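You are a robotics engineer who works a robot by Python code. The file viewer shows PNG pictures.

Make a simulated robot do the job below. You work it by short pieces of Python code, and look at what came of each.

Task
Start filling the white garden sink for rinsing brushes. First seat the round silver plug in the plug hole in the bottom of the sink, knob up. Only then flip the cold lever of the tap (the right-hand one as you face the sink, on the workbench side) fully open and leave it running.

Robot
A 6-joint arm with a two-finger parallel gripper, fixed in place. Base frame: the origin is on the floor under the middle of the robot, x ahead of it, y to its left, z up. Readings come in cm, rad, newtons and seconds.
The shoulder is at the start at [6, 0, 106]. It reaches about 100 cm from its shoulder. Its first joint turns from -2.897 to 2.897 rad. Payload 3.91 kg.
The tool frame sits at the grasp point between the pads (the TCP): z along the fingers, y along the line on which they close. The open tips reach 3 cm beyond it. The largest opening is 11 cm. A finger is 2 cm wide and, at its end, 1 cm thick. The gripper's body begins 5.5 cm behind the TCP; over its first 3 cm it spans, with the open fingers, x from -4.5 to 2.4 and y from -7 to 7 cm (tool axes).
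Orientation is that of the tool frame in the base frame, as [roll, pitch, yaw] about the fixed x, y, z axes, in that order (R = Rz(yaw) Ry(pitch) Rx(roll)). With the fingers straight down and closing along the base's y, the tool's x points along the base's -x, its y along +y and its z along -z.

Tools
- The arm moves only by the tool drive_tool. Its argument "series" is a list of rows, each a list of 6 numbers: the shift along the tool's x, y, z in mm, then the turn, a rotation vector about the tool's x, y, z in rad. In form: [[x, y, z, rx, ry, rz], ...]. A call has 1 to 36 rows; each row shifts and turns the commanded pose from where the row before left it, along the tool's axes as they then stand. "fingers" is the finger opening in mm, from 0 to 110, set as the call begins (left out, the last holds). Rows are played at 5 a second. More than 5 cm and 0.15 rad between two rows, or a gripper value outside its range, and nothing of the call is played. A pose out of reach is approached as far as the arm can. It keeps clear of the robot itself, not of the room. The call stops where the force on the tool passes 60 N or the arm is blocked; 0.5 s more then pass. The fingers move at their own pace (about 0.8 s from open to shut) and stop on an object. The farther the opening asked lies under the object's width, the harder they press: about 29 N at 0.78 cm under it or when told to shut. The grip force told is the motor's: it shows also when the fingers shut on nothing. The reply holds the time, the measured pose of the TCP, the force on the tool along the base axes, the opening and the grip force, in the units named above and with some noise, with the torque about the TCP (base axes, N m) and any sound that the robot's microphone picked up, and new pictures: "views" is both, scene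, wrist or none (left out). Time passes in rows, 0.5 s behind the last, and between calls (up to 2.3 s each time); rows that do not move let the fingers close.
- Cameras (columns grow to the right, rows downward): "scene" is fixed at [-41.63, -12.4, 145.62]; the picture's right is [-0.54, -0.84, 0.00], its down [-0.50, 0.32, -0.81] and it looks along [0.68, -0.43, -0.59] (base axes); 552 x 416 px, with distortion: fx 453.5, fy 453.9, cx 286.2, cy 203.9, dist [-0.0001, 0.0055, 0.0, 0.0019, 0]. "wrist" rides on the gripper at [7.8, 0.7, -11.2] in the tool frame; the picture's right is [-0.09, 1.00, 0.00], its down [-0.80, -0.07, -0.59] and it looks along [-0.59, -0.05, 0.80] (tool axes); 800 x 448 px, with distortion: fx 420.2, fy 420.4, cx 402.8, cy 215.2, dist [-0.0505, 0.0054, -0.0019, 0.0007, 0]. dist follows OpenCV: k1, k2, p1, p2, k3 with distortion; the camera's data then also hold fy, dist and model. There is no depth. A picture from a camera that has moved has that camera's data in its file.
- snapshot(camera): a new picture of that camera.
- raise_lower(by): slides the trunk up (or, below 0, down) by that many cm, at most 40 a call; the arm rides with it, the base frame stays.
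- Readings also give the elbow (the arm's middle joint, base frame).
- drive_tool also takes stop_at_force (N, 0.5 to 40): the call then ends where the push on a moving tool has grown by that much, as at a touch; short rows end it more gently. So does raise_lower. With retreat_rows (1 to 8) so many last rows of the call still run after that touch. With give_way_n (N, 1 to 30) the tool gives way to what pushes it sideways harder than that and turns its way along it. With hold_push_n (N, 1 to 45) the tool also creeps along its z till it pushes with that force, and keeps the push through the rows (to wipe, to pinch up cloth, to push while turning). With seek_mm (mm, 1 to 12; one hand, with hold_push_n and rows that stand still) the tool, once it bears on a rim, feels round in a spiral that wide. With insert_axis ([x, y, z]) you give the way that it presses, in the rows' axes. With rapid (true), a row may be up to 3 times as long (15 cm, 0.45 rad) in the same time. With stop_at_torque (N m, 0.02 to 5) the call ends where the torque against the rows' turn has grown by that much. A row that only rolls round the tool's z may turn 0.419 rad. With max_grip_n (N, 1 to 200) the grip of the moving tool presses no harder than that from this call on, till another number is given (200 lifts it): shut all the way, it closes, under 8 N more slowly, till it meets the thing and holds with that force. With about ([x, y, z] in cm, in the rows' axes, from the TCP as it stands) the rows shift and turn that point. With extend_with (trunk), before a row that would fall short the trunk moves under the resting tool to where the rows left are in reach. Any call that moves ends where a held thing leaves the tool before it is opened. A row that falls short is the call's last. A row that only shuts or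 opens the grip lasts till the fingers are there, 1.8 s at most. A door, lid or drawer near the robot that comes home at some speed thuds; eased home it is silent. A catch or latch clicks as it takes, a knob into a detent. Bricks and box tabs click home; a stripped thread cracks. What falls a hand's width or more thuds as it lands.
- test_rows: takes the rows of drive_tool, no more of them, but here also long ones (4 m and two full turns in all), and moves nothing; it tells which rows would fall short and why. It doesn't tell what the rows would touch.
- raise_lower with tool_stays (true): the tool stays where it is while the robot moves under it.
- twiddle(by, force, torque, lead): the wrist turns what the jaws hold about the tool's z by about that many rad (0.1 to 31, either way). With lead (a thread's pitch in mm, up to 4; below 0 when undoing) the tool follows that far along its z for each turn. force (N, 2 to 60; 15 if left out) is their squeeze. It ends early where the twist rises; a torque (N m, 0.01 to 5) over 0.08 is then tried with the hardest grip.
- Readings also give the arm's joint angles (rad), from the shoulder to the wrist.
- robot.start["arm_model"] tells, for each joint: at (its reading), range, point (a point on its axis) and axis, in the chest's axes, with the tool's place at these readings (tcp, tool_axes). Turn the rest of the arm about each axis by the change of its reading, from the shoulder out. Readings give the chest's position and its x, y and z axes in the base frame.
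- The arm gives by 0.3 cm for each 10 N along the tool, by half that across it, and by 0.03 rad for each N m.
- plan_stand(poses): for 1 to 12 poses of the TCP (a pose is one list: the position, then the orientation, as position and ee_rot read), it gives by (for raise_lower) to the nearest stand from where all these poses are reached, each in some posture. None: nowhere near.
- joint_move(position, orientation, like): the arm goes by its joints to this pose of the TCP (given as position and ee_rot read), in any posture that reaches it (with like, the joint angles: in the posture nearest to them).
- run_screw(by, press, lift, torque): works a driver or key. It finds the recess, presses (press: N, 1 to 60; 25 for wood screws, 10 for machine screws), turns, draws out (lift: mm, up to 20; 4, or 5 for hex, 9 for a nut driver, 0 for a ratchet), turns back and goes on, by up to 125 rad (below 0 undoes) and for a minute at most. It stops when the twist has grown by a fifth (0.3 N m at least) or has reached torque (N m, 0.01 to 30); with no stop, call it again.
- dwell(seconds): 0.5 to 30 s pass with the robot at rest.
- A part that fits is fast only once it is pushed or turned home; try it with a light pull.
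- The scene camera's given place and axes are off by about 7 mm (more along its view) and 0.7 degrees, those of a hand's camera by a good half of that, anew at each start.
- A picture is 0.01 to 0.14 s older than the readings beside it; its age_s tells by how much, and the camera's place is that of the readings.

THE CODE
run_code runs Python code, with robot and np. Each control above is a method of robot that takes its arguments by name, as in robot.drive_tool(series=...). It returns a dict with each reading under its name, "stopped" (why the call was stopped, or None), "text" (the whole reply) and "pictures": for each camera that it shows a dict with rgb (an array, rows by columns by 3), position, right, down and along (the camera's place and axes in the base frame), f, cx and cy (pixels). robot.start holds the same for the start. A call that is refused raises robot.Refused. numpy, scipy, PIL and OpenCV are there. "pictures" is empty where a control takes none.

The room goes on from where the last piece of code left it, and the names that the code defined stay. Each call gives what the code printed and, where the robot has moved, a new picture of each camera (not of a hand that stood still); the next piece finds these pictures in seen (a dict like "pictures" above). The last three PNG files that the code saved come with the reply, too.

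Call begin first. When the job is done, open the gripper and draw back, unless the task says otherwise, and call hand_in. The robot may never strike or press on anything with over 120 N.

Request:
begin()

```text
The code runs in /workdir/runs/start0.
t: 0.0
position: [43.14, -19.51, 109.84]
ee_rot: [3.141, 0.0, -3.141]
contact_force: [0.2, 0.3, 0.1]
torque: [0.02, 0.04, 0.0]
width: 10.98
gripper_force: 0.0
joint angles: [0.328, 0.339, 0.0, 1.604, 0.0, 1.199, -0.328]
elbow: [15.02, -2.97, 148.28]
trunk travel left (down, up): [-47.5, 6.5]
chest position: [0.15, -0.03, 105.97]
chest axes: [[1.0, 0.0, -0.0006], [0.0, 1.0, 0.0005], [0.0006, -0.0005, 1.0]]
at 0 s; pictures: scene, wrist
```

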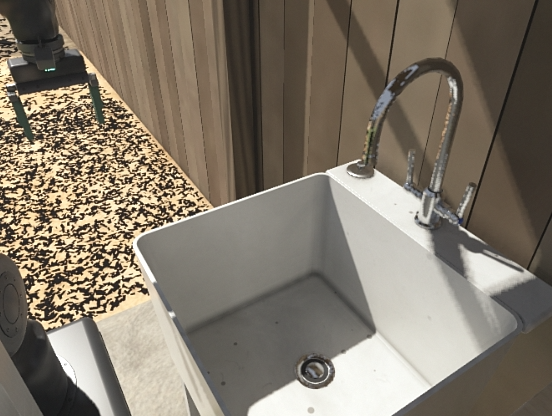

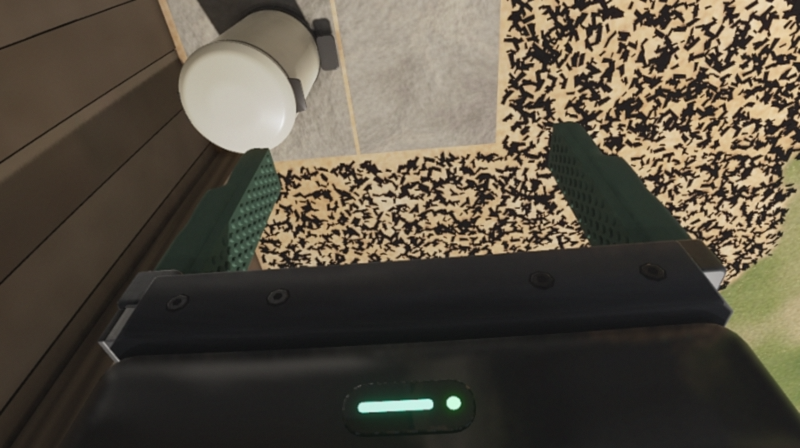

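```python
import numpy as np, cv2
from PIL import Image
s=robot.start
for k,v in s.items():
    if k!='pictures': print(k,v)
for c,p in s['pictures'].items():
    print(c,{k:v for k,v in p.items() if k!='rgb'})
im=Image.fromarray(s['pictures']['scene']['rgb']);im.resize((1656,1248),Image.LANCZOS).save('a.png')
im.crop((320,40,552,290)).resize((1160,1250),Image.BICUBIC).save('b.png')
```

```text
stopped None
text t: 0.0
position: [43.14, -19.51, 109.84]
ee_rot: [3.141, 0.0, -3.141]
contact_force: [0.2, 0.3, 0.1]
torque: [0.02, 0.04, 0.0]
width: 10.98
gripper_force: 0.0
joint angles: [0.328, 0.339, 0.0, 1.604, 0.0, 1.199, -0.328]
elbow: [15.02, -2.97, 148.28]
trunk travel left (down, up): [-47.5, 6.5]
chest position: [0.15, -0.03, 105.97]
chest axes: [[1.0, 0.0, -0.0006], [0.0, 1.0, 0.0005], [0.0006, -0.0005, 1.0]]
t 0.0
position [43.14, -19.51, 109.84]
ee_rot [3.141, 0.0, -3.141]
contact_force [0.2, 0.3, 0.1]
torque [0.02, 0.04, 0.0]
width 10.98
gripper_force 0.0
joint angles [0.328, 0.339, 0.0, 1.604, 0.0, 1.199, -0.328]
elbow [15.02, -2.97, 148.28]
trunk travel left (down, up) [-47.5, 6.5]
chest position [0.15, -0.03, 105.97]
chest axes [[1.0, 0.0, -0.0006], [0.0, 1.0, 0.0005], [0.0006, -0.0005, 1.0]]
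arm_model {'at': [0.32742, 0.33894, 0.0, 1.60396, 0.0, 1.19869, -0.32742], 'range': [[-2.86234, 2.86234], [-1.46608, 2.05949], [0.0, 0.0], [0.03491, 2.6529], [-2.86234, 2.86234], [-2.00713, 2.00713], [-3.00197, 3.00197]], 'point': [[5.95, 0.04, -17.98], [5.94, 0.05, 0.02], [9.99, -1.32, 12.18], [14.99, -3.01, 42.24], [23.43, -5.88, 33.4], [42.94, -19.38, 24.51], [42.94, -19.38, 17.51]], 'axis': [[0.0006, -0.0005, -1.0], [0.3215, 0.9469, -0.0003], [0.0, 0.0, 0.0], [0.3215, 0.9469, -0.0003], [0.8823, -0.2997, -0.363], [0.3215, 0.9469, -0.0003], [0.0006, -0.0006, -1.0]], 'slides': [False, False, False, False, False, False, False], 'tcp': [42.95, -19.39, 4.01], 'tool_axes': [[-1.0, -0.0001, -0.0006], [-0.0001, 1.0, -0.0006], [0.0006, -0.0006, -1.0]]}
scene {'position': array([-41.63, -12.4 , 145.62]), 'right': array([-0.5386, -0.8425,  0.    ]), 'down': array([-0.4997,  0.3195, -0.8051]), 'along': array([ 0.6783, -0.4337, -0.5931]), 'f': 453.5, 'cx': 286.2, 'cy': 203.9, 'fy': 453.9, 'dist': array([-0.0001,  0.0055,  0.    ,  0.0019,  0.    ]), 'model': 'radial', 'age_s': 0.034}
wrist {'position': array([ 35.12, -18.73, 121.07]), 'right': array([0.0872, 0.9962, 0.001 ]), 'down': array([ 0.8026, -0.0708,  0.5924]), 'along': array([ 0.5902, -0.0509, -0.8057]), 'f': 420.2, 'cx': 402.8, 'cy': 215.2, 'fy': 420.4, 'dist': array([-0.0505,  0.0054, -0.0019,  0.0007,  0.    ]), 'model': 'radial', 'age_s': 0.051}
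at 0 s; pictures: a.png, b.png
```

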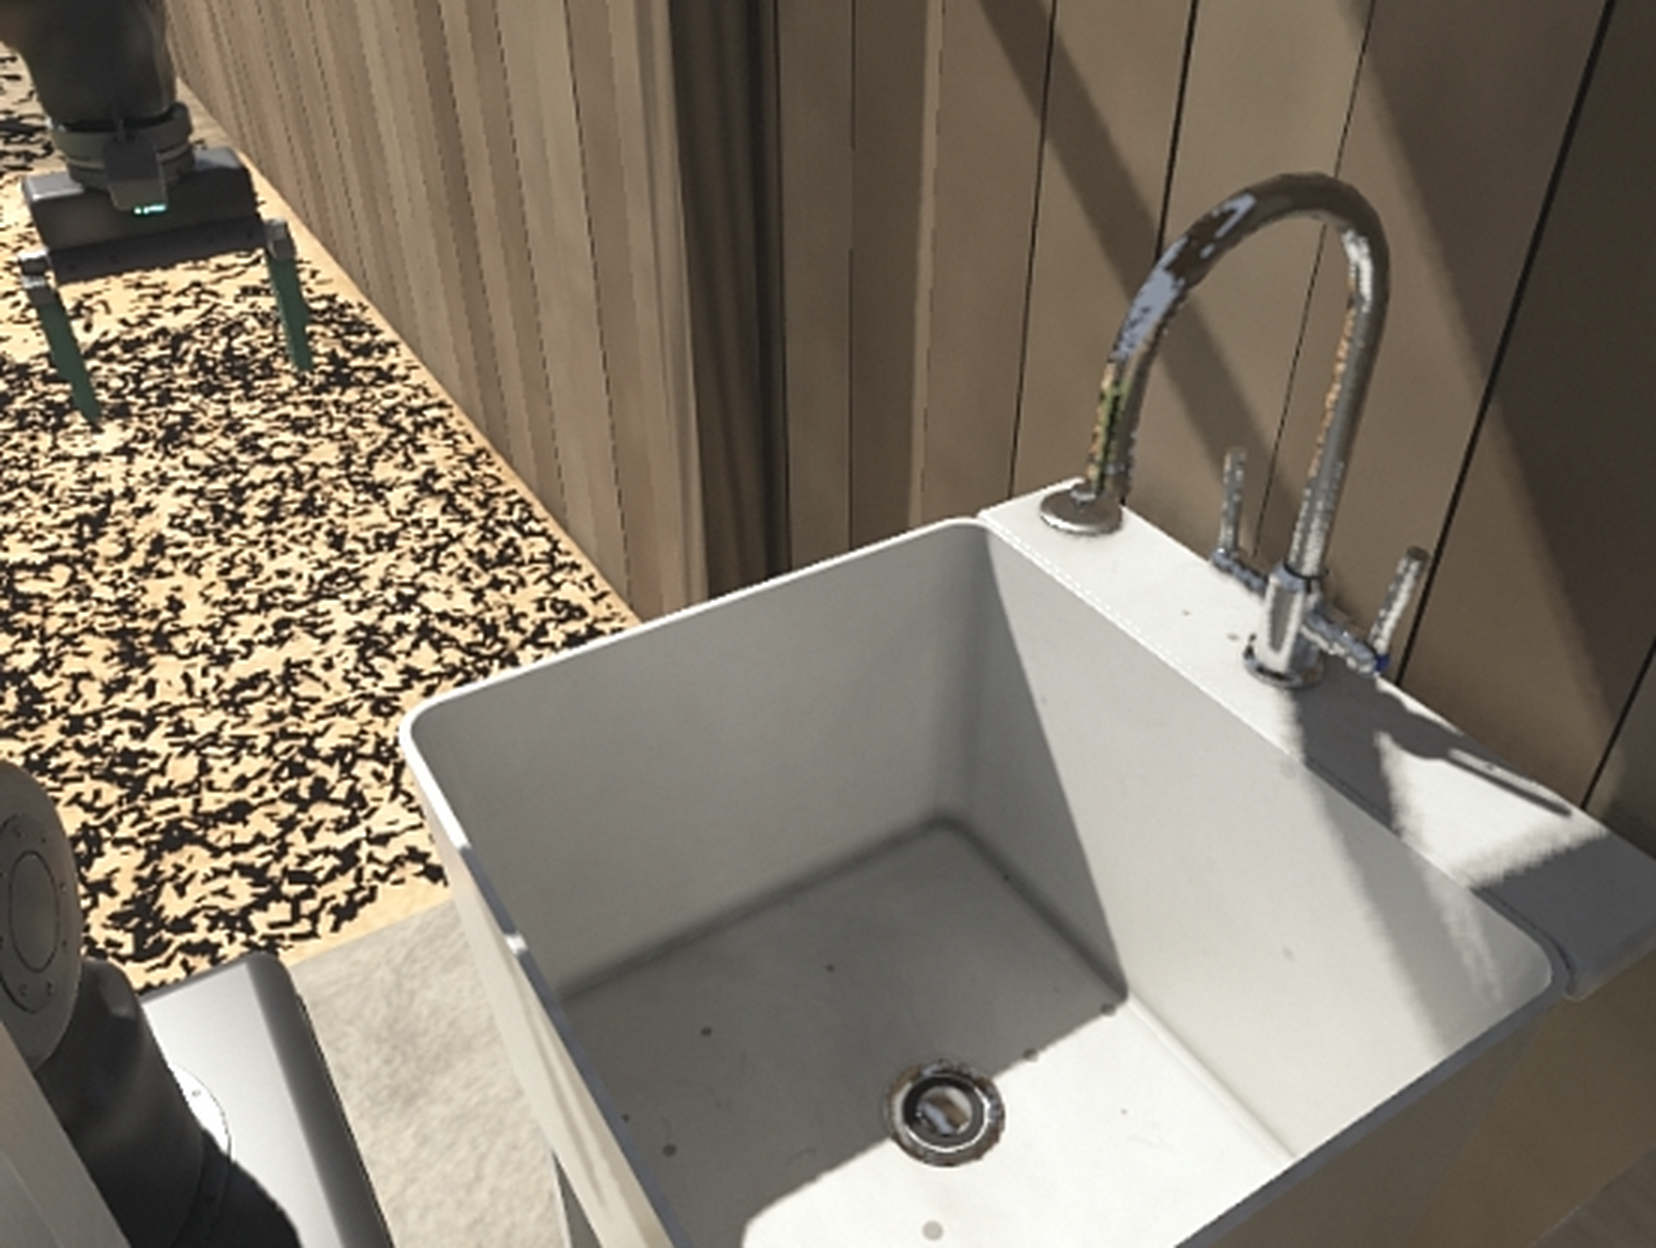

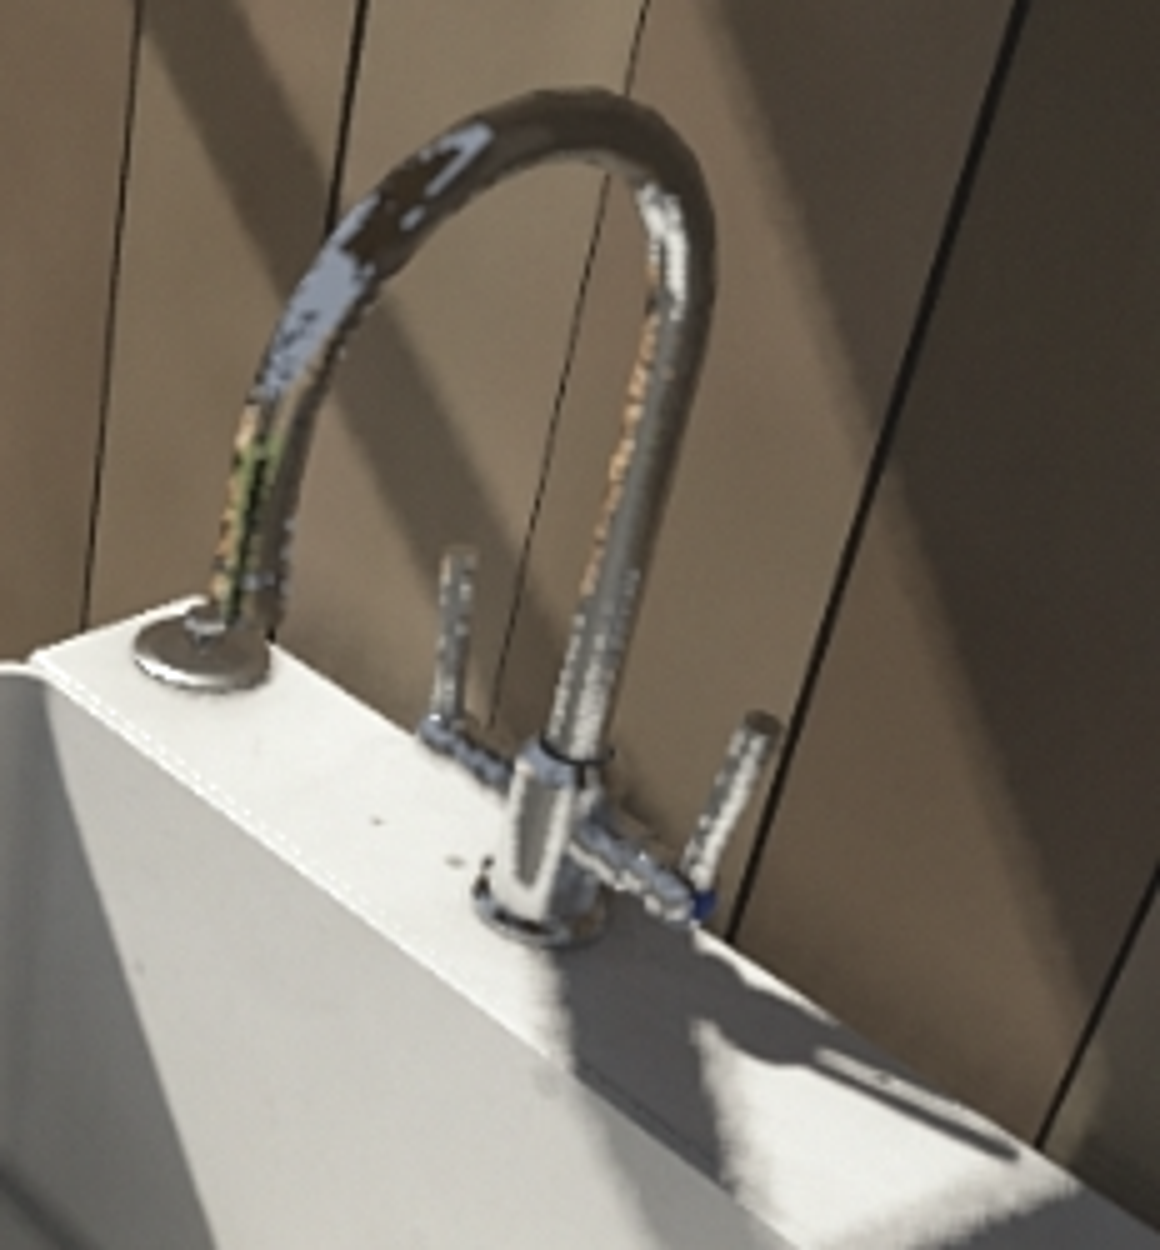

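```python
from scipy.spatial.transform import Rotation as Rot
np.set_printoptions(precision=3,suppress=True)
def camK(p): return np.array([[p['f'],0,p['cx']],[0,p.get('fy',p['f']),p['cy']],[0,0,1.]])
def camR(p): return np.array([p['right'],p['down'],p['along']],float)
def ray(p,uv):
    n=cv2.undistortPoints(np.array([[uv]],float),camK(p),np.array(p['dist'],float))[0,0]
    d=camR(p).T@np.array([n[0],n[1],1.]); return np.array(p['position'],float),d/np.linalg.norm(d)
def atz(p,uv,z):
    o,d=ray(p,uv); return o+d*(z-o[2])/d[2]
def proj(p,X):
    X=np.atleast_2d(np.array(X,float)); Xc=(X-p['position'])@camR(p).T
    return cv2.projectPoints(Xc,np.zeros(3),np.zeros(3),camK(p),np.array(p['dist'],float))[0][:,0]
def tri(obs):
    A=np.zeros((3,3));b=np.zeros(3);rs=[]
    for p,uv in obs:
        o,d=ray(p,uv);M=np.eye(3)-np.outer(d,d);A+=M;b+=M@o;rs.append((o,M))
    X=np.linalg.solve(A,b); return X,[round(float(np.linalg.norm(M@(X-o))),2) for o,M in rs]
S0=s['pictures']['scene']
pts={'FL':(134,240),'BLrim':(326,172),'BRrim':(522,325),'plug':(360,171),'tapbase':(428,221),'ledgeBL':(359,160),'ledgeFR':(525,331),'drain':(315,371)}
for z in (75,80,85,90,95):
    print(z,{k:atz(S0,v,z)[:2].round(1).tolist() for k,v in pts.items()})
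for z in (50,55,60,65): print(z,atz(S0,pts['drain'],z),atz(S0,(315,274),z))
print(proj(S0,[[43.14,-19.51-5.5,106.84],[43.14,-19.51+5.5,106.84]]))
```

```text
75 {'FL': [46.4, -25.8], 'BLrim': [46.1, -82.2], 'BRrim': [-18.3, -81.1], 'plug': [41.2, -90.8], 'tapbase': [14.0, -90.0], 'ledgeBL': [46.1, -94.6], 'ledgeFR': [-19.5, -80.3], 'drain': [-5.1, -41.7]}
80 {'FL': [40.2, -24.9], 'BLrim': [39.8, -77.2], 'BRrim': [-20.0, -76.2], 'plug': [35.3, -85.3], 'tapbase': [10.1, -84.5], 'ledgeBL': [39.9, -88.8], 'ledgeFR': [-21.1, -75.5], 'drain': [-7.7, -39.7]}
85 {'FL': [34.0, -23.9], 'BLrim': [33.6, -72.3], 'BRrim': [-21.6, -71.3], 'plug': [29.4, -79.7], 'tapbase': [6.2, -79.0], 'ledgeBL': [33.7, -83.0], 'ledgeFR': [-22.6, -70.7], 'drain': [-10.3, -37.6]}
90 {'FL': [27.7, -23.0], 'BLrim': [27.4, -67.3], 'BRrim': [-23.3, -66.5], 'plug': [23.6, -74.2], 'tapbase': [2.2, -73.5], 'ledgeBL': [27.5, -77.1], 'ledgeFR': [-24.2, -65.9], 'drain': [-12.8, -35.5]}
95 {'FL': [21.5, -22.0], 'BLrim': [21.2, -62.4], 'BRrim': [-24.9, -61.6], 'plug': [17.7, -68.6], 'tapbase': [-1.7, -68.0], 'ledgeBL': [21.3, -71.3], 'ledgeFR': [-25.8, -61.1], 'drain': [-15.4, -33.4]}
50 [  7.863 -52.113  50.   ] [ 33.94  -70.754  50.   ]
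55 [  5.275 -50.036  55.   ] [ 29.988 -67.703  55.   ]
60 [  2.687 -47.959  60.   ] [ 26.037 -64.652  60.   ]
65 [  0.099 -45.883  65.   ] [ 22.085 -61.6    65.   ]
[[101.814 123.931]
 [ 39.433 138.865]]
at 0 s; pictures: none, as the robot has not moved
```

```python
last=dict(s)
def R_of(r): return Rot.from_euler('xyz',r['ee_rot']).as_matrix()
def Rdown(yaw_deg=0,tilt_deg=0,roll_deg=0):
    # yaw 0: camera side (+x tool) towards +Y, fingers down; tilt>0 swings the fingers to point away from camera side
    x=np.array([0,1,0.]);z=np.array([0,0,-1.]);R=np.array([x,np.cross(z,x),z]).T
    return Rot.from_euler('z',yaw_deg,degrees=True).as_matrix()@R@Rot.from_euler('y',-tilt_deg,degrees=True).as_matrix()@Rot.from_euler('x',roll_deg,degrees=True).as_matrix()
def rows_to(p1,R1,p0=None,R0=None,step=3.0,astep=0.12):
    p0=np.array(last['position'] if p0 is None else p0,float);R0=R_of(last) if R0 is None else R0
    p1=np.array(p1,float);rv=Rot.from_matrix(R0.T@R1).as_rotvec()
    n=int(max(1,np.ceil(np.linalg.norm(p1-p0)/step),np.ceil(np.linalg.norm(rv)/astep)))
    rows=[];Rc=R0
    for i in range(n):
        rows.append(list(Rc.T@(p1-p0)/n*10)+list(rv/n));Rc=Rc@Rot.from_rotvec(rv/n).as_matrix()
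    return [[float(v) for v in r] for r in rows]
def show(r):
    print('t',r['t'],'pos',r['position'],'rot',r['ee_rot'],'F',r['contact_force'],'T',r['torque'],'w',r['width'],'g',r['gripper_force'],'\n  q',r['joint angles'],'elbow',r['elbow'],'chest',r['chest position'],'stopped',r['stopped'])
    extra=[l for l in r['text'].split('\n') if l.split(':')[0] not in ('t','position','ee_rot','contact_force','torque','width','gripper_force','joint angles','elbow','trunk travel left (down, up)','chest position','chest axes')]
    if extra: print('  ',extra)
def drive(rows,**k):
    global last
    last=robot.drive_tool(series=rows,**k);show(last);return last
def go(p,R=None,step=3.0,astep=0.12,**k):
    R=R_of(last) if R is None else R
    rows=rows_to(p,R,step=step,astep=astep)
    assert len(rows)<=36,len(rows)
    return drive(rows,**k)
def test(p,R):
    r=robot.test_rows(series=rows_to(p,R));print(r['text'])
print(Rdown(0,15))
test([22,-38,122],Rdown(0,10))
```

```text
[[ 0.     1.     0.   ]
 [ 0.966  0.    -0.259]
 [-0.259  0.    -0.966]]
every row is in reach
at 0 s; pictures: scene, wrist
```

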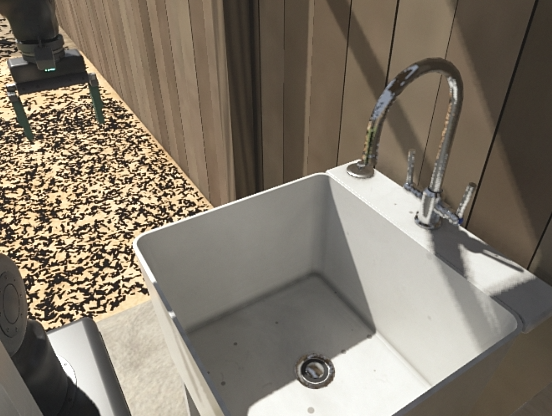

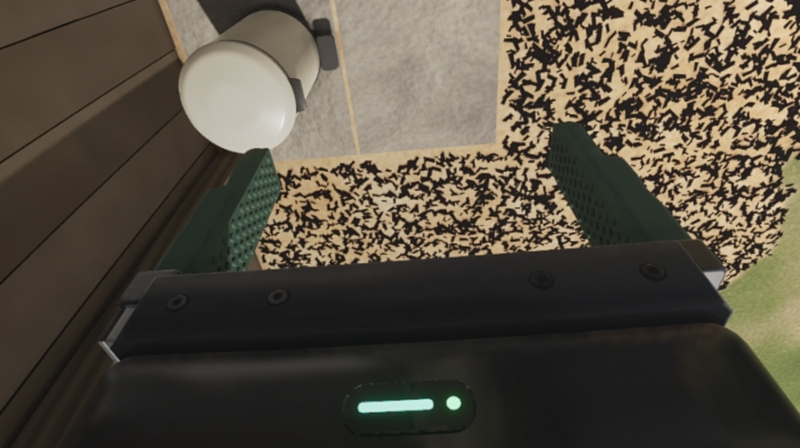

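```python
r=go([22,-40,120],Rdown(0,15))
```

```text
t 4.0 pos [21.97, -39.93, 120.2] rot [-3.141, 0.263, 1.572] F [-0.1, 0.5, -0.6] T [-0.02, -0.01, 0.03] w 10.98 g 0.0 
  q [0.969, 0.171, 0.0, 1.548, -0.157, 1.21, 0.641] elbow [7.35, -1.97, 149.06] chest [0.23, -0.14, 105.97] stopped None
   ["joints allow a turn about the tool's z of: [2.269, -3.665]"]
at 4 s; pictures: scene, wrist
```

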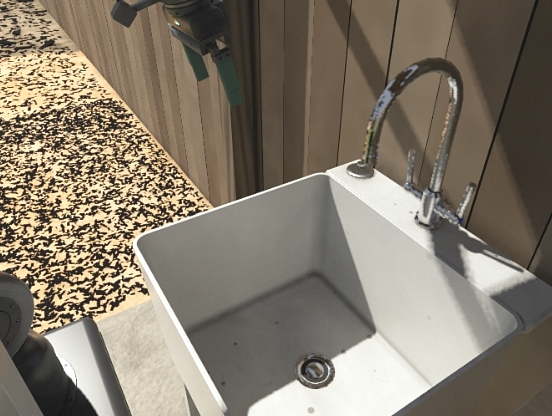

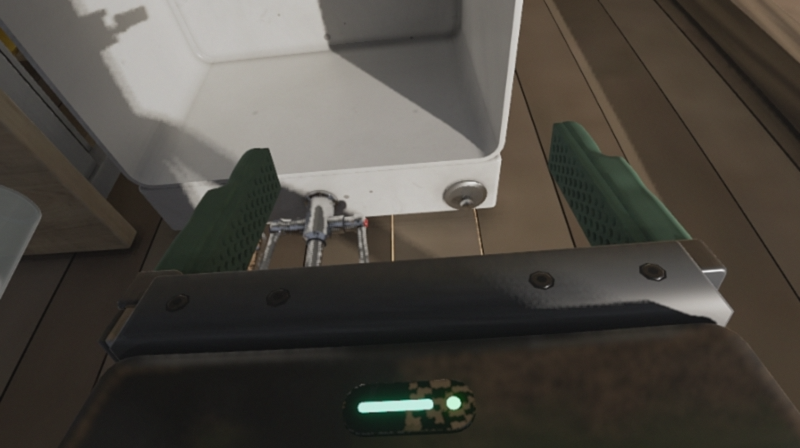

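```python
W1=seen['wrist'];S1=seen['scene']
def crop(p,box,k,name,rot=False):
    im=Image.fromarray(p['rgb']).crop(box);im=im.resize((im.width*k,im.height*k),Image.BICUBIC)
    if rot: im=im.rotate(180)
    im.save(name)
crop(W1,(240,140,520,280),5,'a.png')
print({k:v for k,v in W1.items() if k!='rgb'})
for n,a,b in [('plug',(360,170.5),(465,194)),('knob',(361,163.5),(466,202)),('tapbase',(428,221),(321,201)),('ledgeBL',(359.5,159.5),(495,206)),('ledgeFL',(326,172),(501,154)),('hot',(407,186),(365,221))]:
    print(n,tri([(S1,a),(W1,b)]))
```

```text
{'position': array([ 22.62, -29.44, 128.83]), 'right': array([ 0.996, -0.083,  0.023]), 'down': array([-0.07 , -0.62 ,  0.782]), 'along': array([-0.051, -0.78 , -0.623]), 'f': 420.2, 'cx': 402.8, 'cy': 215.2, 'fy': 420.4, 'dist': array([-0.051,  0.005, -0.002,  0.001,  0.   ]), 'model': 'radial', 'age_s': 0.027}
plug (array([ 29.229, -79.531,  85.375]), [0.06, 0.06])
knob (array([ 29.174, -79.447,  87.298]), [0.11, 0.11])
tapbase (array([  6.324, -79.267,  84.853]), [0.09, 0.09])
ledgeBL (array([ 34.404, -83.85 ,  84.63 ]), [0.13, 0.13])
ledgeFL (array([ 34.377, -72.775,  84.31 ]), [0.14, 0.14])
hot (array([ 13.623, -79.172,  89.71 ]), [0.01, 0.01])
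at 4 s; pictures: a.png
```

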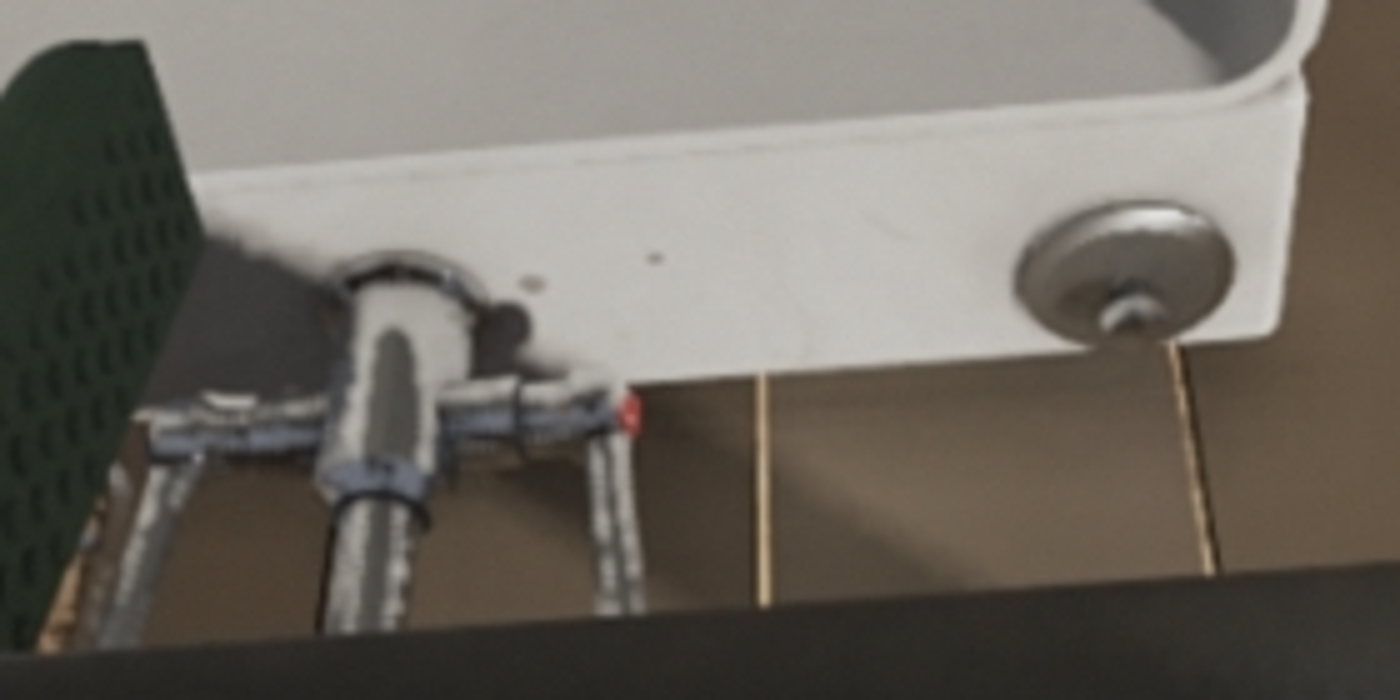

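```python
def atax(p,uv,ax,v):
    o,d=ray(p,uv); return o+d*(v-o[ax])/d[ax]
for n,uv in [('tip',(369,164)),('a',(375,125)),('b',(395,88)),('top',(432,64)),('c',(456,88)),('d',(435,190))]:
    print(n,atax(S1,uv,0,6.3))
for n,uv in [('coldhub',(460,221)),('coldtop',(472,184)),('hottop',(412,150))]:
    print(n,atax(S1,uv,1,-79.3))
r=go([22,-44,112],Rdown(0,35))
W2=seen['wrist'] if False else robot.snapshot(camera='wrist')['pictures']['wrist']
```

```text
tip [  6.3   -59.673 105.494]
a [  6.3   -59.905 112.693]
b [  6.3   -63.172 118.162]
top [  6.3   -70.711 120.52 ]
c [  6.3   -78.184 114.87 ]
d [  6.3   -79.066  92.938]
coldhub [ -0.836 -79.3    89.553]
coldtop [ -1.08  -79.3    98.498]
hottop [ 14.215 -79.3    98.395]
t 5.3 pos [21.9, -43.82, 111.98] rot [3.14, 0.61, 1.572] F [0.1, 0.4, -0.1] T [-0.01, 0.0, -0.03] w 10.98 g 0.1 
  q [0.963, 0.243, 0.0, 1.89, -0.635, 0.583, 1.072] elbow [9.34, -4.78, 149.01] chest [0.23, -0.15, 105.97] stopped None
   ["joints allow a turn about the tool's z of: [1.92, -4.014]"]
at 5 s; pictures: scene, wrist
```

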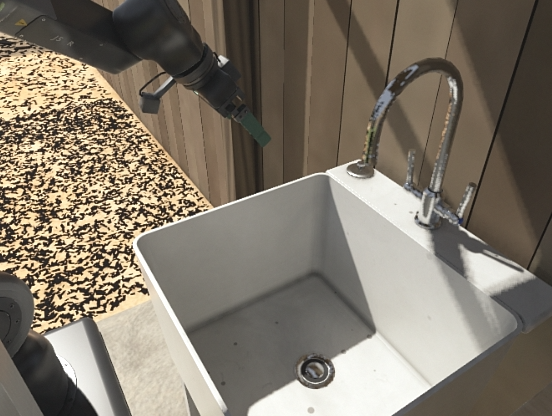

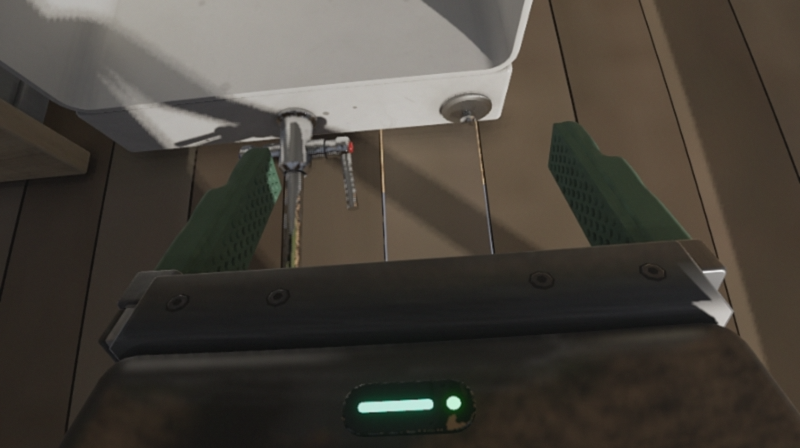

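```python
W2=seen['wrist']
for y in (-85,-88,-91,-94,-97,-100,-105):
    print(y,'scene',[round(atax(S1,uv,1,y)[0],1) for uv in [(284,80),(344,80),(391,50),(443,70),(503,110),(540,245)]],
      'W2',[round(atax(W2,uv,1,y)[0],1) for uv in [(565,70),(485,190),(384,200),(192,180),(100,215)]],
      'W1',[round(atax(W1,uv,1,y)[0],1) for uv in [(479,230),(393,240)]])
print(tri([(W1,(465,194)),(W2,(466,107)),(S1,(360,170.5))]))
```

```text
-85 scene [np.float64(73.2), np.float64(44.6), np.float64(29.7), np.float64(15.1), np.float64(0.7), np.float64(-14.0)] W2 [np.float64(45.2), np.float64(31.0), np.float64(17.2), np.float64(-11.2), np.float64(-25.2)] W1 [np.float64(31.3), np.float64(17.3)]
-88 scene [np.float64(78.0), np.float64(48.2), np.float64(32.7), np.float64(17.5), np.float64(2.4), np.float64(-12.9)] W2 [np.float64(46.5), np.float64(31.5), np.float64(16.8), np.float64(-13.1), np.float64(-27.8)] W1 [np.float64(31.8), np.float64(17.0)]
-91 scene [np.float64(82.7), np.float64(51.7), np.float64(35.6), np.float64(19.8), np.float64(4.1), np.float64(-11.7)] W2 [np.float64(47.7), np.float64(32.0), np.float64(16.5), np.float64(-14.9), np.float64(-30.5)] W1 [np.float64(32.2), np.float64(16.7)]
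-94 scene [np.float64(87.5), np.float64(55.3), np.float64(38.6), np.float64(22.2), np.float64(5.9), np.float64(-10.6)] W2 [np.float64(49.0), np.float64(32.5), np.float64(16.2), np.float64(-16.8), np.float64(-33.1)] W1 [np.float64(32.7), np.float64(16.4)]
-97 scene [np.float64(92.2), np.float64(58.9), np.float64(41.5), np.float64(24.5), np.float64(7.6), np.float64(-9.4)] W2 [np.float64(50.3), np.float64(32.9), np.float64(15.9), np.float64(-18.7), np.float64(-35.8)] W1 [np.float64(33.2), np.float64(16.1)]
-100 scene [np.float64(96.9), np.float64(62.4), np.float64(44.5), np.float64(26.9), np.float64(9.4), np.float64(-8.3)] W2 [np.float64(51.5), np.float64(33.4), np.float64(15.6), np.float64(-20.6), np.float64(-38.4)] W1 [np.float64(33.7), np.float64(15.9)]
-105 scene [np.float64(104.9), np.float64(68.4), np.float64(49.4), np.float64(30.8), np.float64(12.3), np.float64(-6.4)] W2 [np.float64(53.6), np.float64(34.2), np.float64(15.1), np.float64(-23.7), np.float64(-42.9)] W1 [np.float64(34.4), np.float64(15.4)]
(array([ 29.117, -79.422,  85.598]), [0.1, 0.2, 0.16])
at 5 s; pictures: none, as the robot has not moved
```

```python
AM=s['arm_model']
def fk(q,chest=(0.15,-0.03,105.97)):
    T=np.eye(4);pts=[]
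    for i in range(7):
        p=np.array(AM['point'][i]);a=np.array(AM['axis'][i],float)
        pts.append((T@np.r_[p,1])[:3]+chest)
        if np.linalg.norm(a)>0:
            Rj=Rot.from_rotvec(a/np.linalg.norm(a)*(q[i]-AM['at'][i])).as_matrix()
            Tj=np.eye(4);Tj[:3,:3]=Rj;Tj[:3,3]=p-Rj@p;T=T@Tj
    return np.array(pts),(T@np.r_[AM['tcp'],1])[:3]+chest,T[:3,:3]@np.array(AM['tool_axes']).T
from scipy.optimize import least_squares
def ik(p,R,q0=None,chest=None):
    q0=np.array(last['joint angles'] if q0 is None else q0,float);chest=np.array(last['chest position'] if chest is None else chest)
    def f(q):
        _,t,Rt=fk(q,chest);return np.r_[t-p,30*Rot.from_matrix(Rt.T@R).as_rotvec(),q[2]]
    o=least_squares(f,q0);return o.x,fk(o.x,chest)[0],o.cost
print(fk(last['joint angles'],last['chest position']))
for tilt in (0,10,15):
  for cz in (106,96):
    q,P,c=ik([5,-49,57],Rdown(0,tilt),chest=[0.15,-0.1,cz]);print(tilt,cz,q,'elbow',P[3],'fore',P[4],'wrist',P[5],round(c,3))
  q,P,c=ik([29.1,-79.4,89],Rdown(0,tilt));print('plug',tilt,q,'elbow',P[3],'fore',P[4],'wrist',P[5],round(c,3))
test([12,-40,100],Rdown(0,0))
r=go([12,-40,100],Rdown(0,0))
```

```text
(array([[  6.18 ,  -0.11 ,  87.99 ],
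       [  6.17 ,  -0.101, 105.99 ],
       [  7.935,  -2.638, 118.504],
       [  9.284,  -4.591, 148.931],
       [ 13.33 , -10.405, 138.566],
       [ 22.039, -32.097, 128.791],
       [ 22.043, -36.102, 123.05 ]]), array([ 22.053, -43.837, 111.986]), array([[ 0.002,  1.   ,  0.001],
       [ 0.82 , -0.001, -0.573],
       [-0.573,  0.002, -0.82 ]]))
0 106 [ 1.46   1.516  0.     1.326 -0.002  0.3    0.112] elbow [ 10.802 -42.449 113.372] fore [ 10.655 -41.084 100.893] wrist [  5.    -49.004  77.5  ] 0.0
0 96 [ 1.46   1.289  0.     1.476 -0.001  0.378  0.112] elbow [ 10.496 -39.706 112.81 ] fore [ 10.457 -39.306 100.262] wrist [  5.    -49.004  77.5  ] 0.0
plug 0 [ 1.208  1.644  0.    -0.254 -0.002  1.709  0.362] elbow [ 21.512 -40.536 107.846] fore [ 25.849 -51.968 104.996] wrist [ 28.308 -76.796 109.402] 2.537
10 106 [ 1.462  1.516 -0.     1.439 -0.106  0.016  0.213] elbow [ 10.739 -42.453 113.39 ] fore [ 10.442 -39.693 101.146] wrist [  4.59  -45.586  77.21 ] 0.147
10 96 [ 1.462  1.286 -0.     1.637 -0.361  0.05   0.469] elbow [ 10.431 -39.662 112.931] fore [ 10.177 -37.298 100.603] wrist [  4.962 -45.482  77.199] 0.002
plug 10 [ 1.195  1.53   0.     0.013 -0.065  1.437  0.38 ] elbow [ 21.874 -39.867 112.76 ] fore [ 26.155 -50.704 108.085] wrist [ 29.101 -75.844 109.189] 0.0
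15 106 [ 1.463  1.513  0.     1.412  0.389 -0.052 -0.285] elbow [ 10.686 -42.433 113.535] fore [ 10.432 -40.045 101.212] wrist [  4.769 -43.541  76.765] 0.049
15 96 [ 1.463  1.282  0.     1.611  0.107 -0.016 -0.003] elbow [ 10.375 -39.611 113.062] fore [ 10.163 -37.611 100.67 ] wrist [  4.32  -43.626  76.762] 0.337
plug 15 [ 1.187  1.431  0.     0.248 -0.104  1.222  0.408] elbow [ 21.86  -38.92  116.978] fore [ 25.951 -49.036 110.769] wrist [ 29.102 -74.098 108.803] 0.0
every row is in reach
t 7.0 pos [11.95, -40.05, 99.98] rot [-3.141, -0.006, 1.567] F [0.4, 0.2, 1.4] T [0.04, 0.0, 0.0] w 10.98 g 0.0 
  q [1.26, 0.461, 0.0, 1.775, 0.002, 0.909, 0.314] elbow [10.37, -14.23, 146.8] chest [-0.03, -0.22, 106.01] stopped None
   ["joints allow a turn about the tool's z of: [2.618, -3.316]"]
at 7 s; pictures: scene, wrist
```

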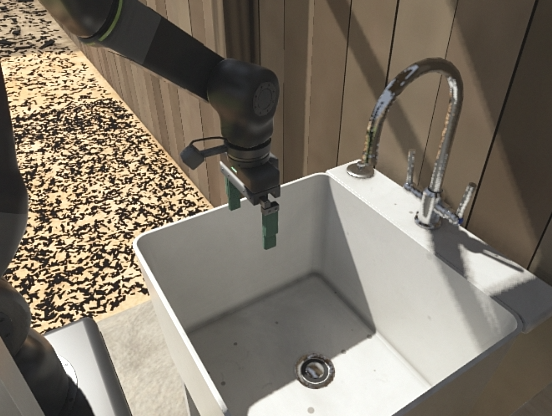

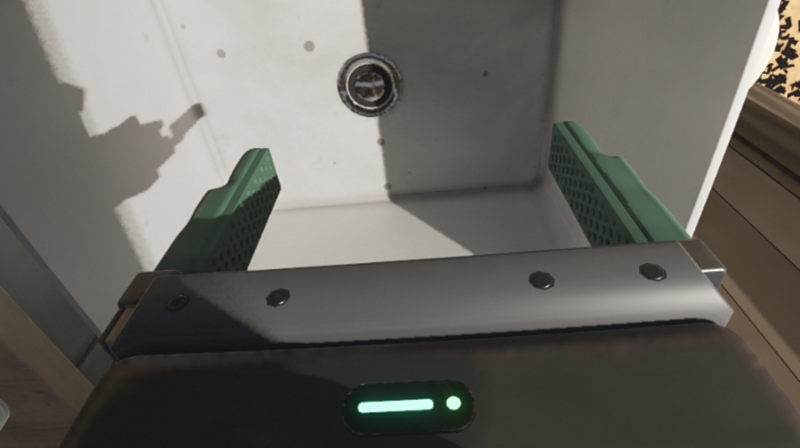

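```python
W3=seen['wrist'];S3=seen['scene']
crop(W3,(320,35,420,135),10,'a.png');crop(S3,(285,345,345,400),14,'b.png')
print(tri([(W3,(369.5,84.5)),(S3,(315,371))]))
for a,b in [((309,46),(310.5,410)),((486,73.5),(235.3,343.7)),((381,142),(343,351.5)),((388,186),(369,336.5))]:
    print(tri([(W3,a),(S3,b)]))
```

```text
(array([  6.253, -51.237,  53.145]), [0.4, 0.4])
(array([ -0.971, -45.078,  53.392]), [0.57, 0.57])
(array([ 20.714, -43.478,  58.59 ]), [5.98, 5.98])
(array([  6.809, -59.863,  53.517]), [0.51, 0.51])
(array([  6.937, -67.982,  53.263]), [0.42, 0.42])
at 7 s; pictures: a.png, b.png
```

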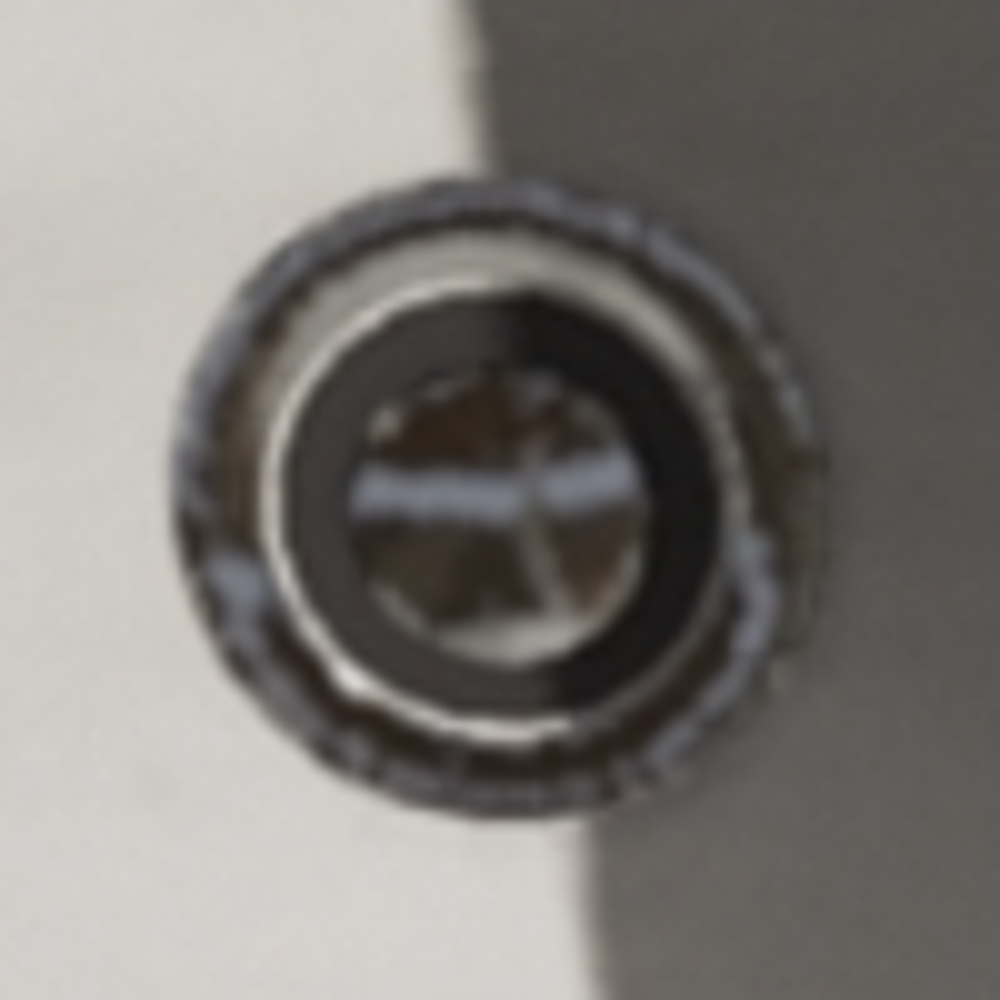

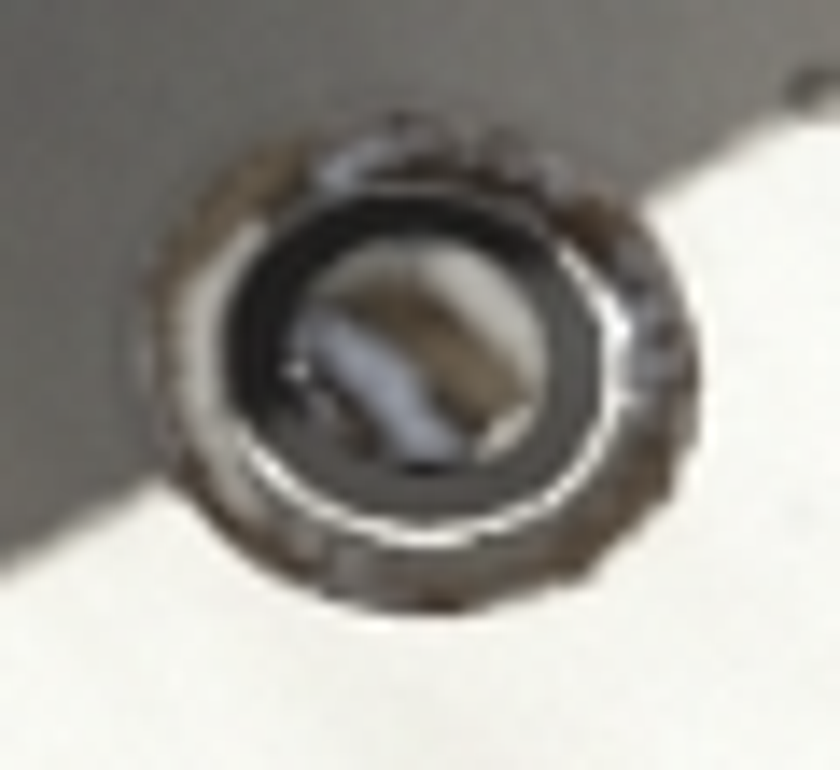

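```python
for yaw in (-90,-60,-30,0,30,60,90):
  for cz in (106,92,82):
    q=np.array(last['joint angles']);
    for z in np.linspace(100,57.5,15):
        q,P,c=ik([6.3,-51.2,z],Rdown(yaw,15),q0=q,chest=[0.1,-0.2,cz])
    print(yaw,cz,q.round(2),'elbow',P[3].round(0),'wrist',P[5].round(0),round(c,3))
for yaw in (0,10,20):
  for t in (12,15,18):
    for cz in (106,112):
      q,P,c=ik([29.1,-79.4+3*np.sin(np.radians(t)),88.5],Rdown(yaw,t),chest=[0.2,-0.3,cz]);print('plug',yaw,t,cz,q.round(2),'elbow',P[3].round(0),'wrist',P[5].round(0),round(c,3))
for z in (60,65,70,75,80,85): print(z,atz(S3,(92,319),z),atz(S3,(130,415),z))
```

```text
-90 106 [ 1.37  1.54  0.    1.35 -0.71  0.4   2.46] elbow [ 15. -42. 112.] wrist [ 12. -51.  77.] 0.0
-90 92 [ 1.35  1.23  0.    1.52 -0.54  0.51  2.28] elbow [ 14. -38. 111.] wrist [ 12. -51.  77.] 0.0
-90 82 [ 1.35  1.01  0.    1.57 -0.42  0.67  2.14] elbow [ 14. -33. 109.] wrist [ 12. -51.  77.] 0.0
-60 106 [ 1.46  1.53  0.    1.49 -1.51  0.24  2.65] elbow [ 11. -43. 113.] wrist [ 11. -49.  77.] 0.0
-60 92 [ 1.39  1.21  0.    1.66 -0.94  0.31  2.13] elbow [ 13. -38. 112.] wrist [ 11. -49.  77.] 0.0
-60 82 [ 1.36  0.99 -0.    1.68 -0.58  0.46  1.78] elbow [ 13. -32. 110.] wrist [ 11. -49.  77.] 0.0
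-30 106 [ 1.61  1.52  0.    1.51 -2.35  0.17  2.83] elbow [  5. -43. 113.] wrist [  9. -47.  77.] 0.0
-30 92 [ 1.54  1.2   0.    1.75 -1.77  0.14  2.32] elbow [  7. -38. 112.] wrist [  9. -47.  77.] 0.0
-30 82 [ 1.4   0.97  0.    1.76 -0.67  0.27  1.33] elbow [ 12. -32. 111.] wrist [  9. -47.  77.] 0.0
0 106 [ 1.44  1.51 -0.    1.39  0.19 -0.03 -0.07] elbow [ 12. -42. 114.] wrist [  6. -46.  77.] 0.414
0 92 [ 1.44  1.19  0.    1.66 -0.34  0.05  0.47] elbow [ 11. -38. 113.] wrist [  6. -46.  77.] 0.212
0 82 [ 1.42  0.95 -0.    1.71 -0.17  0.22  0.31] elbow [ 11. -32. 111.] wrist [  6. -46.  77.] 0.0
30 106 [ 1.52  1.49 -0.    1.29  0.76  0.17 -1.21] elbow [  8. -43. 114.] wrist [  4. -47.  77.] 0.0
30 92 [ 1.5   1.18 -0.    1.52  0.49  0.24 -0.92] elbow [  9. -38. 113.] wrist [  4. -47.  77.] 0.0
30 82 [ 1.49  0.95  0.    1.61  0.31  0.37 -0.72] elbow [  9. -32. 111.] wrist [  4. -47.  77.] 0.0
60 106 [ 1.56  1.5  -0.    1.23  0.7   0.35 -1.69] elbow [  7. -43. 114.] wrist [  2. -49.  77.] 0.0
60 92 [ 1.55  1.19  0.    1.44  0.55  0.43 -1.52] elbow [  7. -38. 113.] wrist [  2. -49.  77.] 0.0
60 82 [ 1.54  0.97 -0.    1.52  0.43  0.55 -1.37] elbow [  7. -33. 111.] wrist [  2. -49.  77.] 0.0
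90 106 [ 1.56  1.52  0.    1.17  0.55  0.52 -2.05] elbow [  6. -43. 113.] wrist [  1. -51.  77.] 0.0
90 92 [ 1.56  1.21  0.    1.37  0.47  0.61 -1.95] elbow [  7. -39. 112.] wrist [  1. -51.  77.] 0.0
90 82 [ 1.55  1.   -0.    1.44  0.39  0.74 -1.85] elbow [  7. -34. 110.] wrist [  1. -51.  77.] 0.0
plug 0 12 106 [ 1.19  1.45  0.    0.22 -0.08  1.28  0.4 ] elbow [ 22. -39. 116.] wrist [ 29. -75. 109.] 0.0
plug 0 12 112 [ 1.19  1.53 -0.    0.21 -0.08  1.21  0.41] elbow [ 22. -40. 119.] wrist [ 29. -75. 109.] 0.0
plug 0 15 106 [ 1.18  1.4   0.    0.34 -0.11  1.17  0.42] elbow [ 22. -39. 118.] wrist [ 29. -73. 108.] 0.0
plug 0 15 112 [ 1.18  1.48 -0.    0.33 -0.11  1.09  0.43] elbow [ 22. -39. 121.] wrist [ 29. -73. 108.] 0.0
plug 0 18 106 [ 1.18  1.36  0.    0.43 -0.14  1.06  0.44] elbow [ 22. -38. 120.] wrist [ 29. -72. 108.] 0.0
plug 0 18 112 [ 1.18  1.44 -0.    0.43 -0.14  0.98  0.46] elbow [ 22. -39. 123.] wrist [ 29. -72. 108.] 0.0
plug 10 12 106 [ 1.2   1.44 -0.    0.23 -0.04  1.27  0.21] elbow [ 21. -39. 117.] wrist [ 28. -75. 109.] 0.0
plug 10 12 112 [ 1.2   1.52  0.    0.23 -0.04  1.19  0.21] elbow [ 22. -40. 119.] wrist [ 28. -75. 109.] 0.0
plug 10 15 106 [ 1.19  1.39  0.    0.35 -0.06  1.15  0.22] elbow [ 21. -39. 119.] wrist [ 28. -73. 108.] 0.0
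plug 10 15 112 [ 1.19  1.47  0.    0.34 -0.06  1.07  0.22] elbow [ 22. -40. 121.] wrist [ 28. -73. 108.] 0.0
plug 10 18 106 [ 1.19  1.35  0.    0.44 -0.07  1.04  0.23] elbow [ 21. -38. 120.] wrist [ 28. -72. 108.] 0.0
plug 10 18 112 [ 1.19  1.43 -0.    0.44 -0.08  0.96  0.24] elbow [ 22. -39. 123.] wrist [ 28. -72. 108.] 0.0
plug 20 12 106 [ 1.21  1.43  0.    0.23 -0.    1.27  0.02] elbow [ 21. -39. 117.] wrist [ 28. -75. 109.] 0.0
plug 20 12 112 [ 1.21  1.51 -0.    0.23 -0.    1.19  0.02] elbow [ 21. -40. 120.] wrist [ 28. -75. 109.] 0.0
plug 20 15 106 [ 1.21  1.39 -0.    0.34 -0.01  1.15  0.02] elbow [ 21. -39. 119.] wrist [ 27. -74. 108.] 0.0
plug 20 15 112 [ 1.21  1.47  0.    0.34 -0.01  1.07  0.02] elbow [ 21. -40. 122.] wrist [ 27. -74. 108.] 0.0
plug 20 18 106 [ 1.2   1.35 -0.    0.44 -0.01  1.04  0.02] elbow [ 21. -38. 120.] wrist [ 27. -73. 108.] 0.0
plug 20 18 112 [ 1.2   1.43  0.    0.43 -0.01  0.97  0.02] elbow [ 21. -39. 123.] wrist [ 27. -73. 108.] 0.0
60 [ 42.39  -11.425  60.   ] [ 14.257 -11.875  60.   ]
65 [ 37.483 -11.482  65.   ] [ 10.993 -11.906  65.   ]
70 [ 32.577 -11.539  70.   ] [  7.73  -11.936  70.   ]
75 [ 27.67  -11.596  75.   ] [  4.466 -11.967  75.   ]
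80 [ 22.763 -11.653  80.   ] [  1.202 -11.998  80.   ]
85 [ 17.857 -11.71   85.   ] [ -2.061 -12.028  85.   ]
at 7 s; pictures: none, as the robot has not moved
```

```python
RG=Rdown(10,15)
r=go([27,-50,104],RG)
test([28.5,-72,100],RG)
r=go([28.5,-72,100],RG,fingers=60)
```

```text
t 8.9 pos [27.16, -50.04, 104.03] rot [-3.14, 0.26, 1.743] F [0.8, -0.9, 0.4] T [0.02, -0.01, -0.04] w 10.98 g 0.1 
  q [1.012, 0.571, 0.0, 1.503, -0.134, 0.829, 0.464] elbow [15.99, -16.31, 144.73] chest [0.02, -0.22, 106.01] stopped None
   ["joints allow a turn about the tool's z of: [2.443, -3.491]"]
every row is in reach
t 11.5 pos [28.61, -72.2, 100.13] rot [-3.14, 0.268, 1.745] F [0.5, 0.9, -0.7] T [-0.03, 0.0, -0.02] w 5.99 g 0.0 
  q [1.164, 1.061, 0.0, 0.702, -0.072, 1.119, 0.258] elbow [19.59, -32.28, 131.54] chest [-0.01, -0.28, 105.97] stopped None
   ["joints allow a turn about the tool's z of: [2.618, -3.142]"]
at 12 s; pictures: scene, wrist
```

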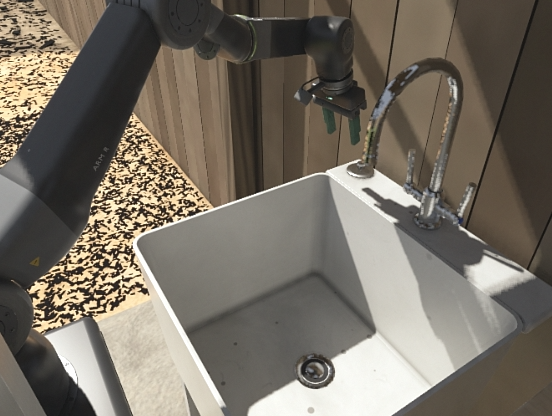

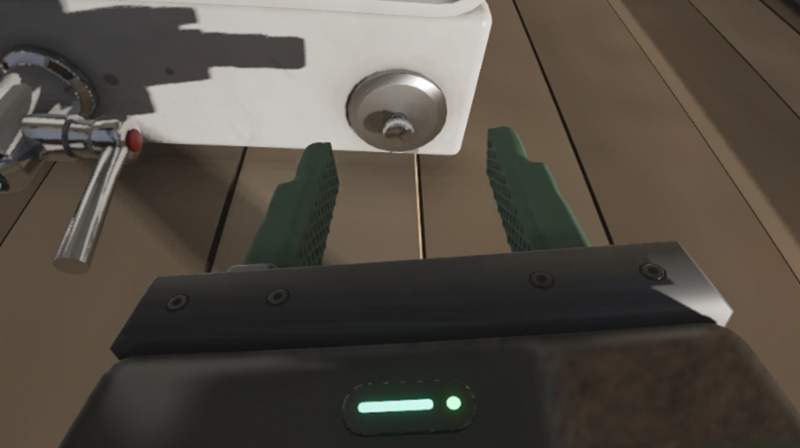

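```python
W4=seen['wrist'];S4=seen['scene'];r4=last
crop(W4,(337,55,457,165),9,'a.png');crop(W2,(426,77,506,137),12,'b.png');crop(S4,(335,145,385,190),20,'c.png')
print(tri([(W4,(397.5,130)),(W2,(468,120)),(W1,(466,203.5)),(S1,(361,163.5))]))
for z in (84.5,85,85.5,86): print(z,atz(W4,(347,110),z),atz(W4,(447,110),z),atz(W4,(397,69),z),atz(W4,(397,151),z))
```

```text
(array([ 29.131, -79.544,  87.543]), [0.11, 0.16, 0.13, 0.14])
84.5 [ 25.645 -80.682  84.5  ] [ 32.737 -80.178  84.5  ] [ 28.928 -77.16   84.5  ] [ 29.487 -84.371  84.5  ]
85 [ 25.682 -80.292  85.   ] [ 32.629 -79.799  85.   ] [ 28.898 -76.843  85.   ] [ 29.445 -83.906  85.   ]
85.5 [ 25.719 -79.902  85.5  ] [ 32.52 -79.42  85.5 ] [ 28.868 -76.526  85.5  ] [ 29.403 -83.44   85.5  ]
86 [ 25.756 -79.513  86.   ] [ 32.411 -79.041  86.   ] [ 28.837 -76.209  86.   ] [ 29.361 -82.975  86.   ]
at 12 s; pictures: a.png, b.png, c.png
```

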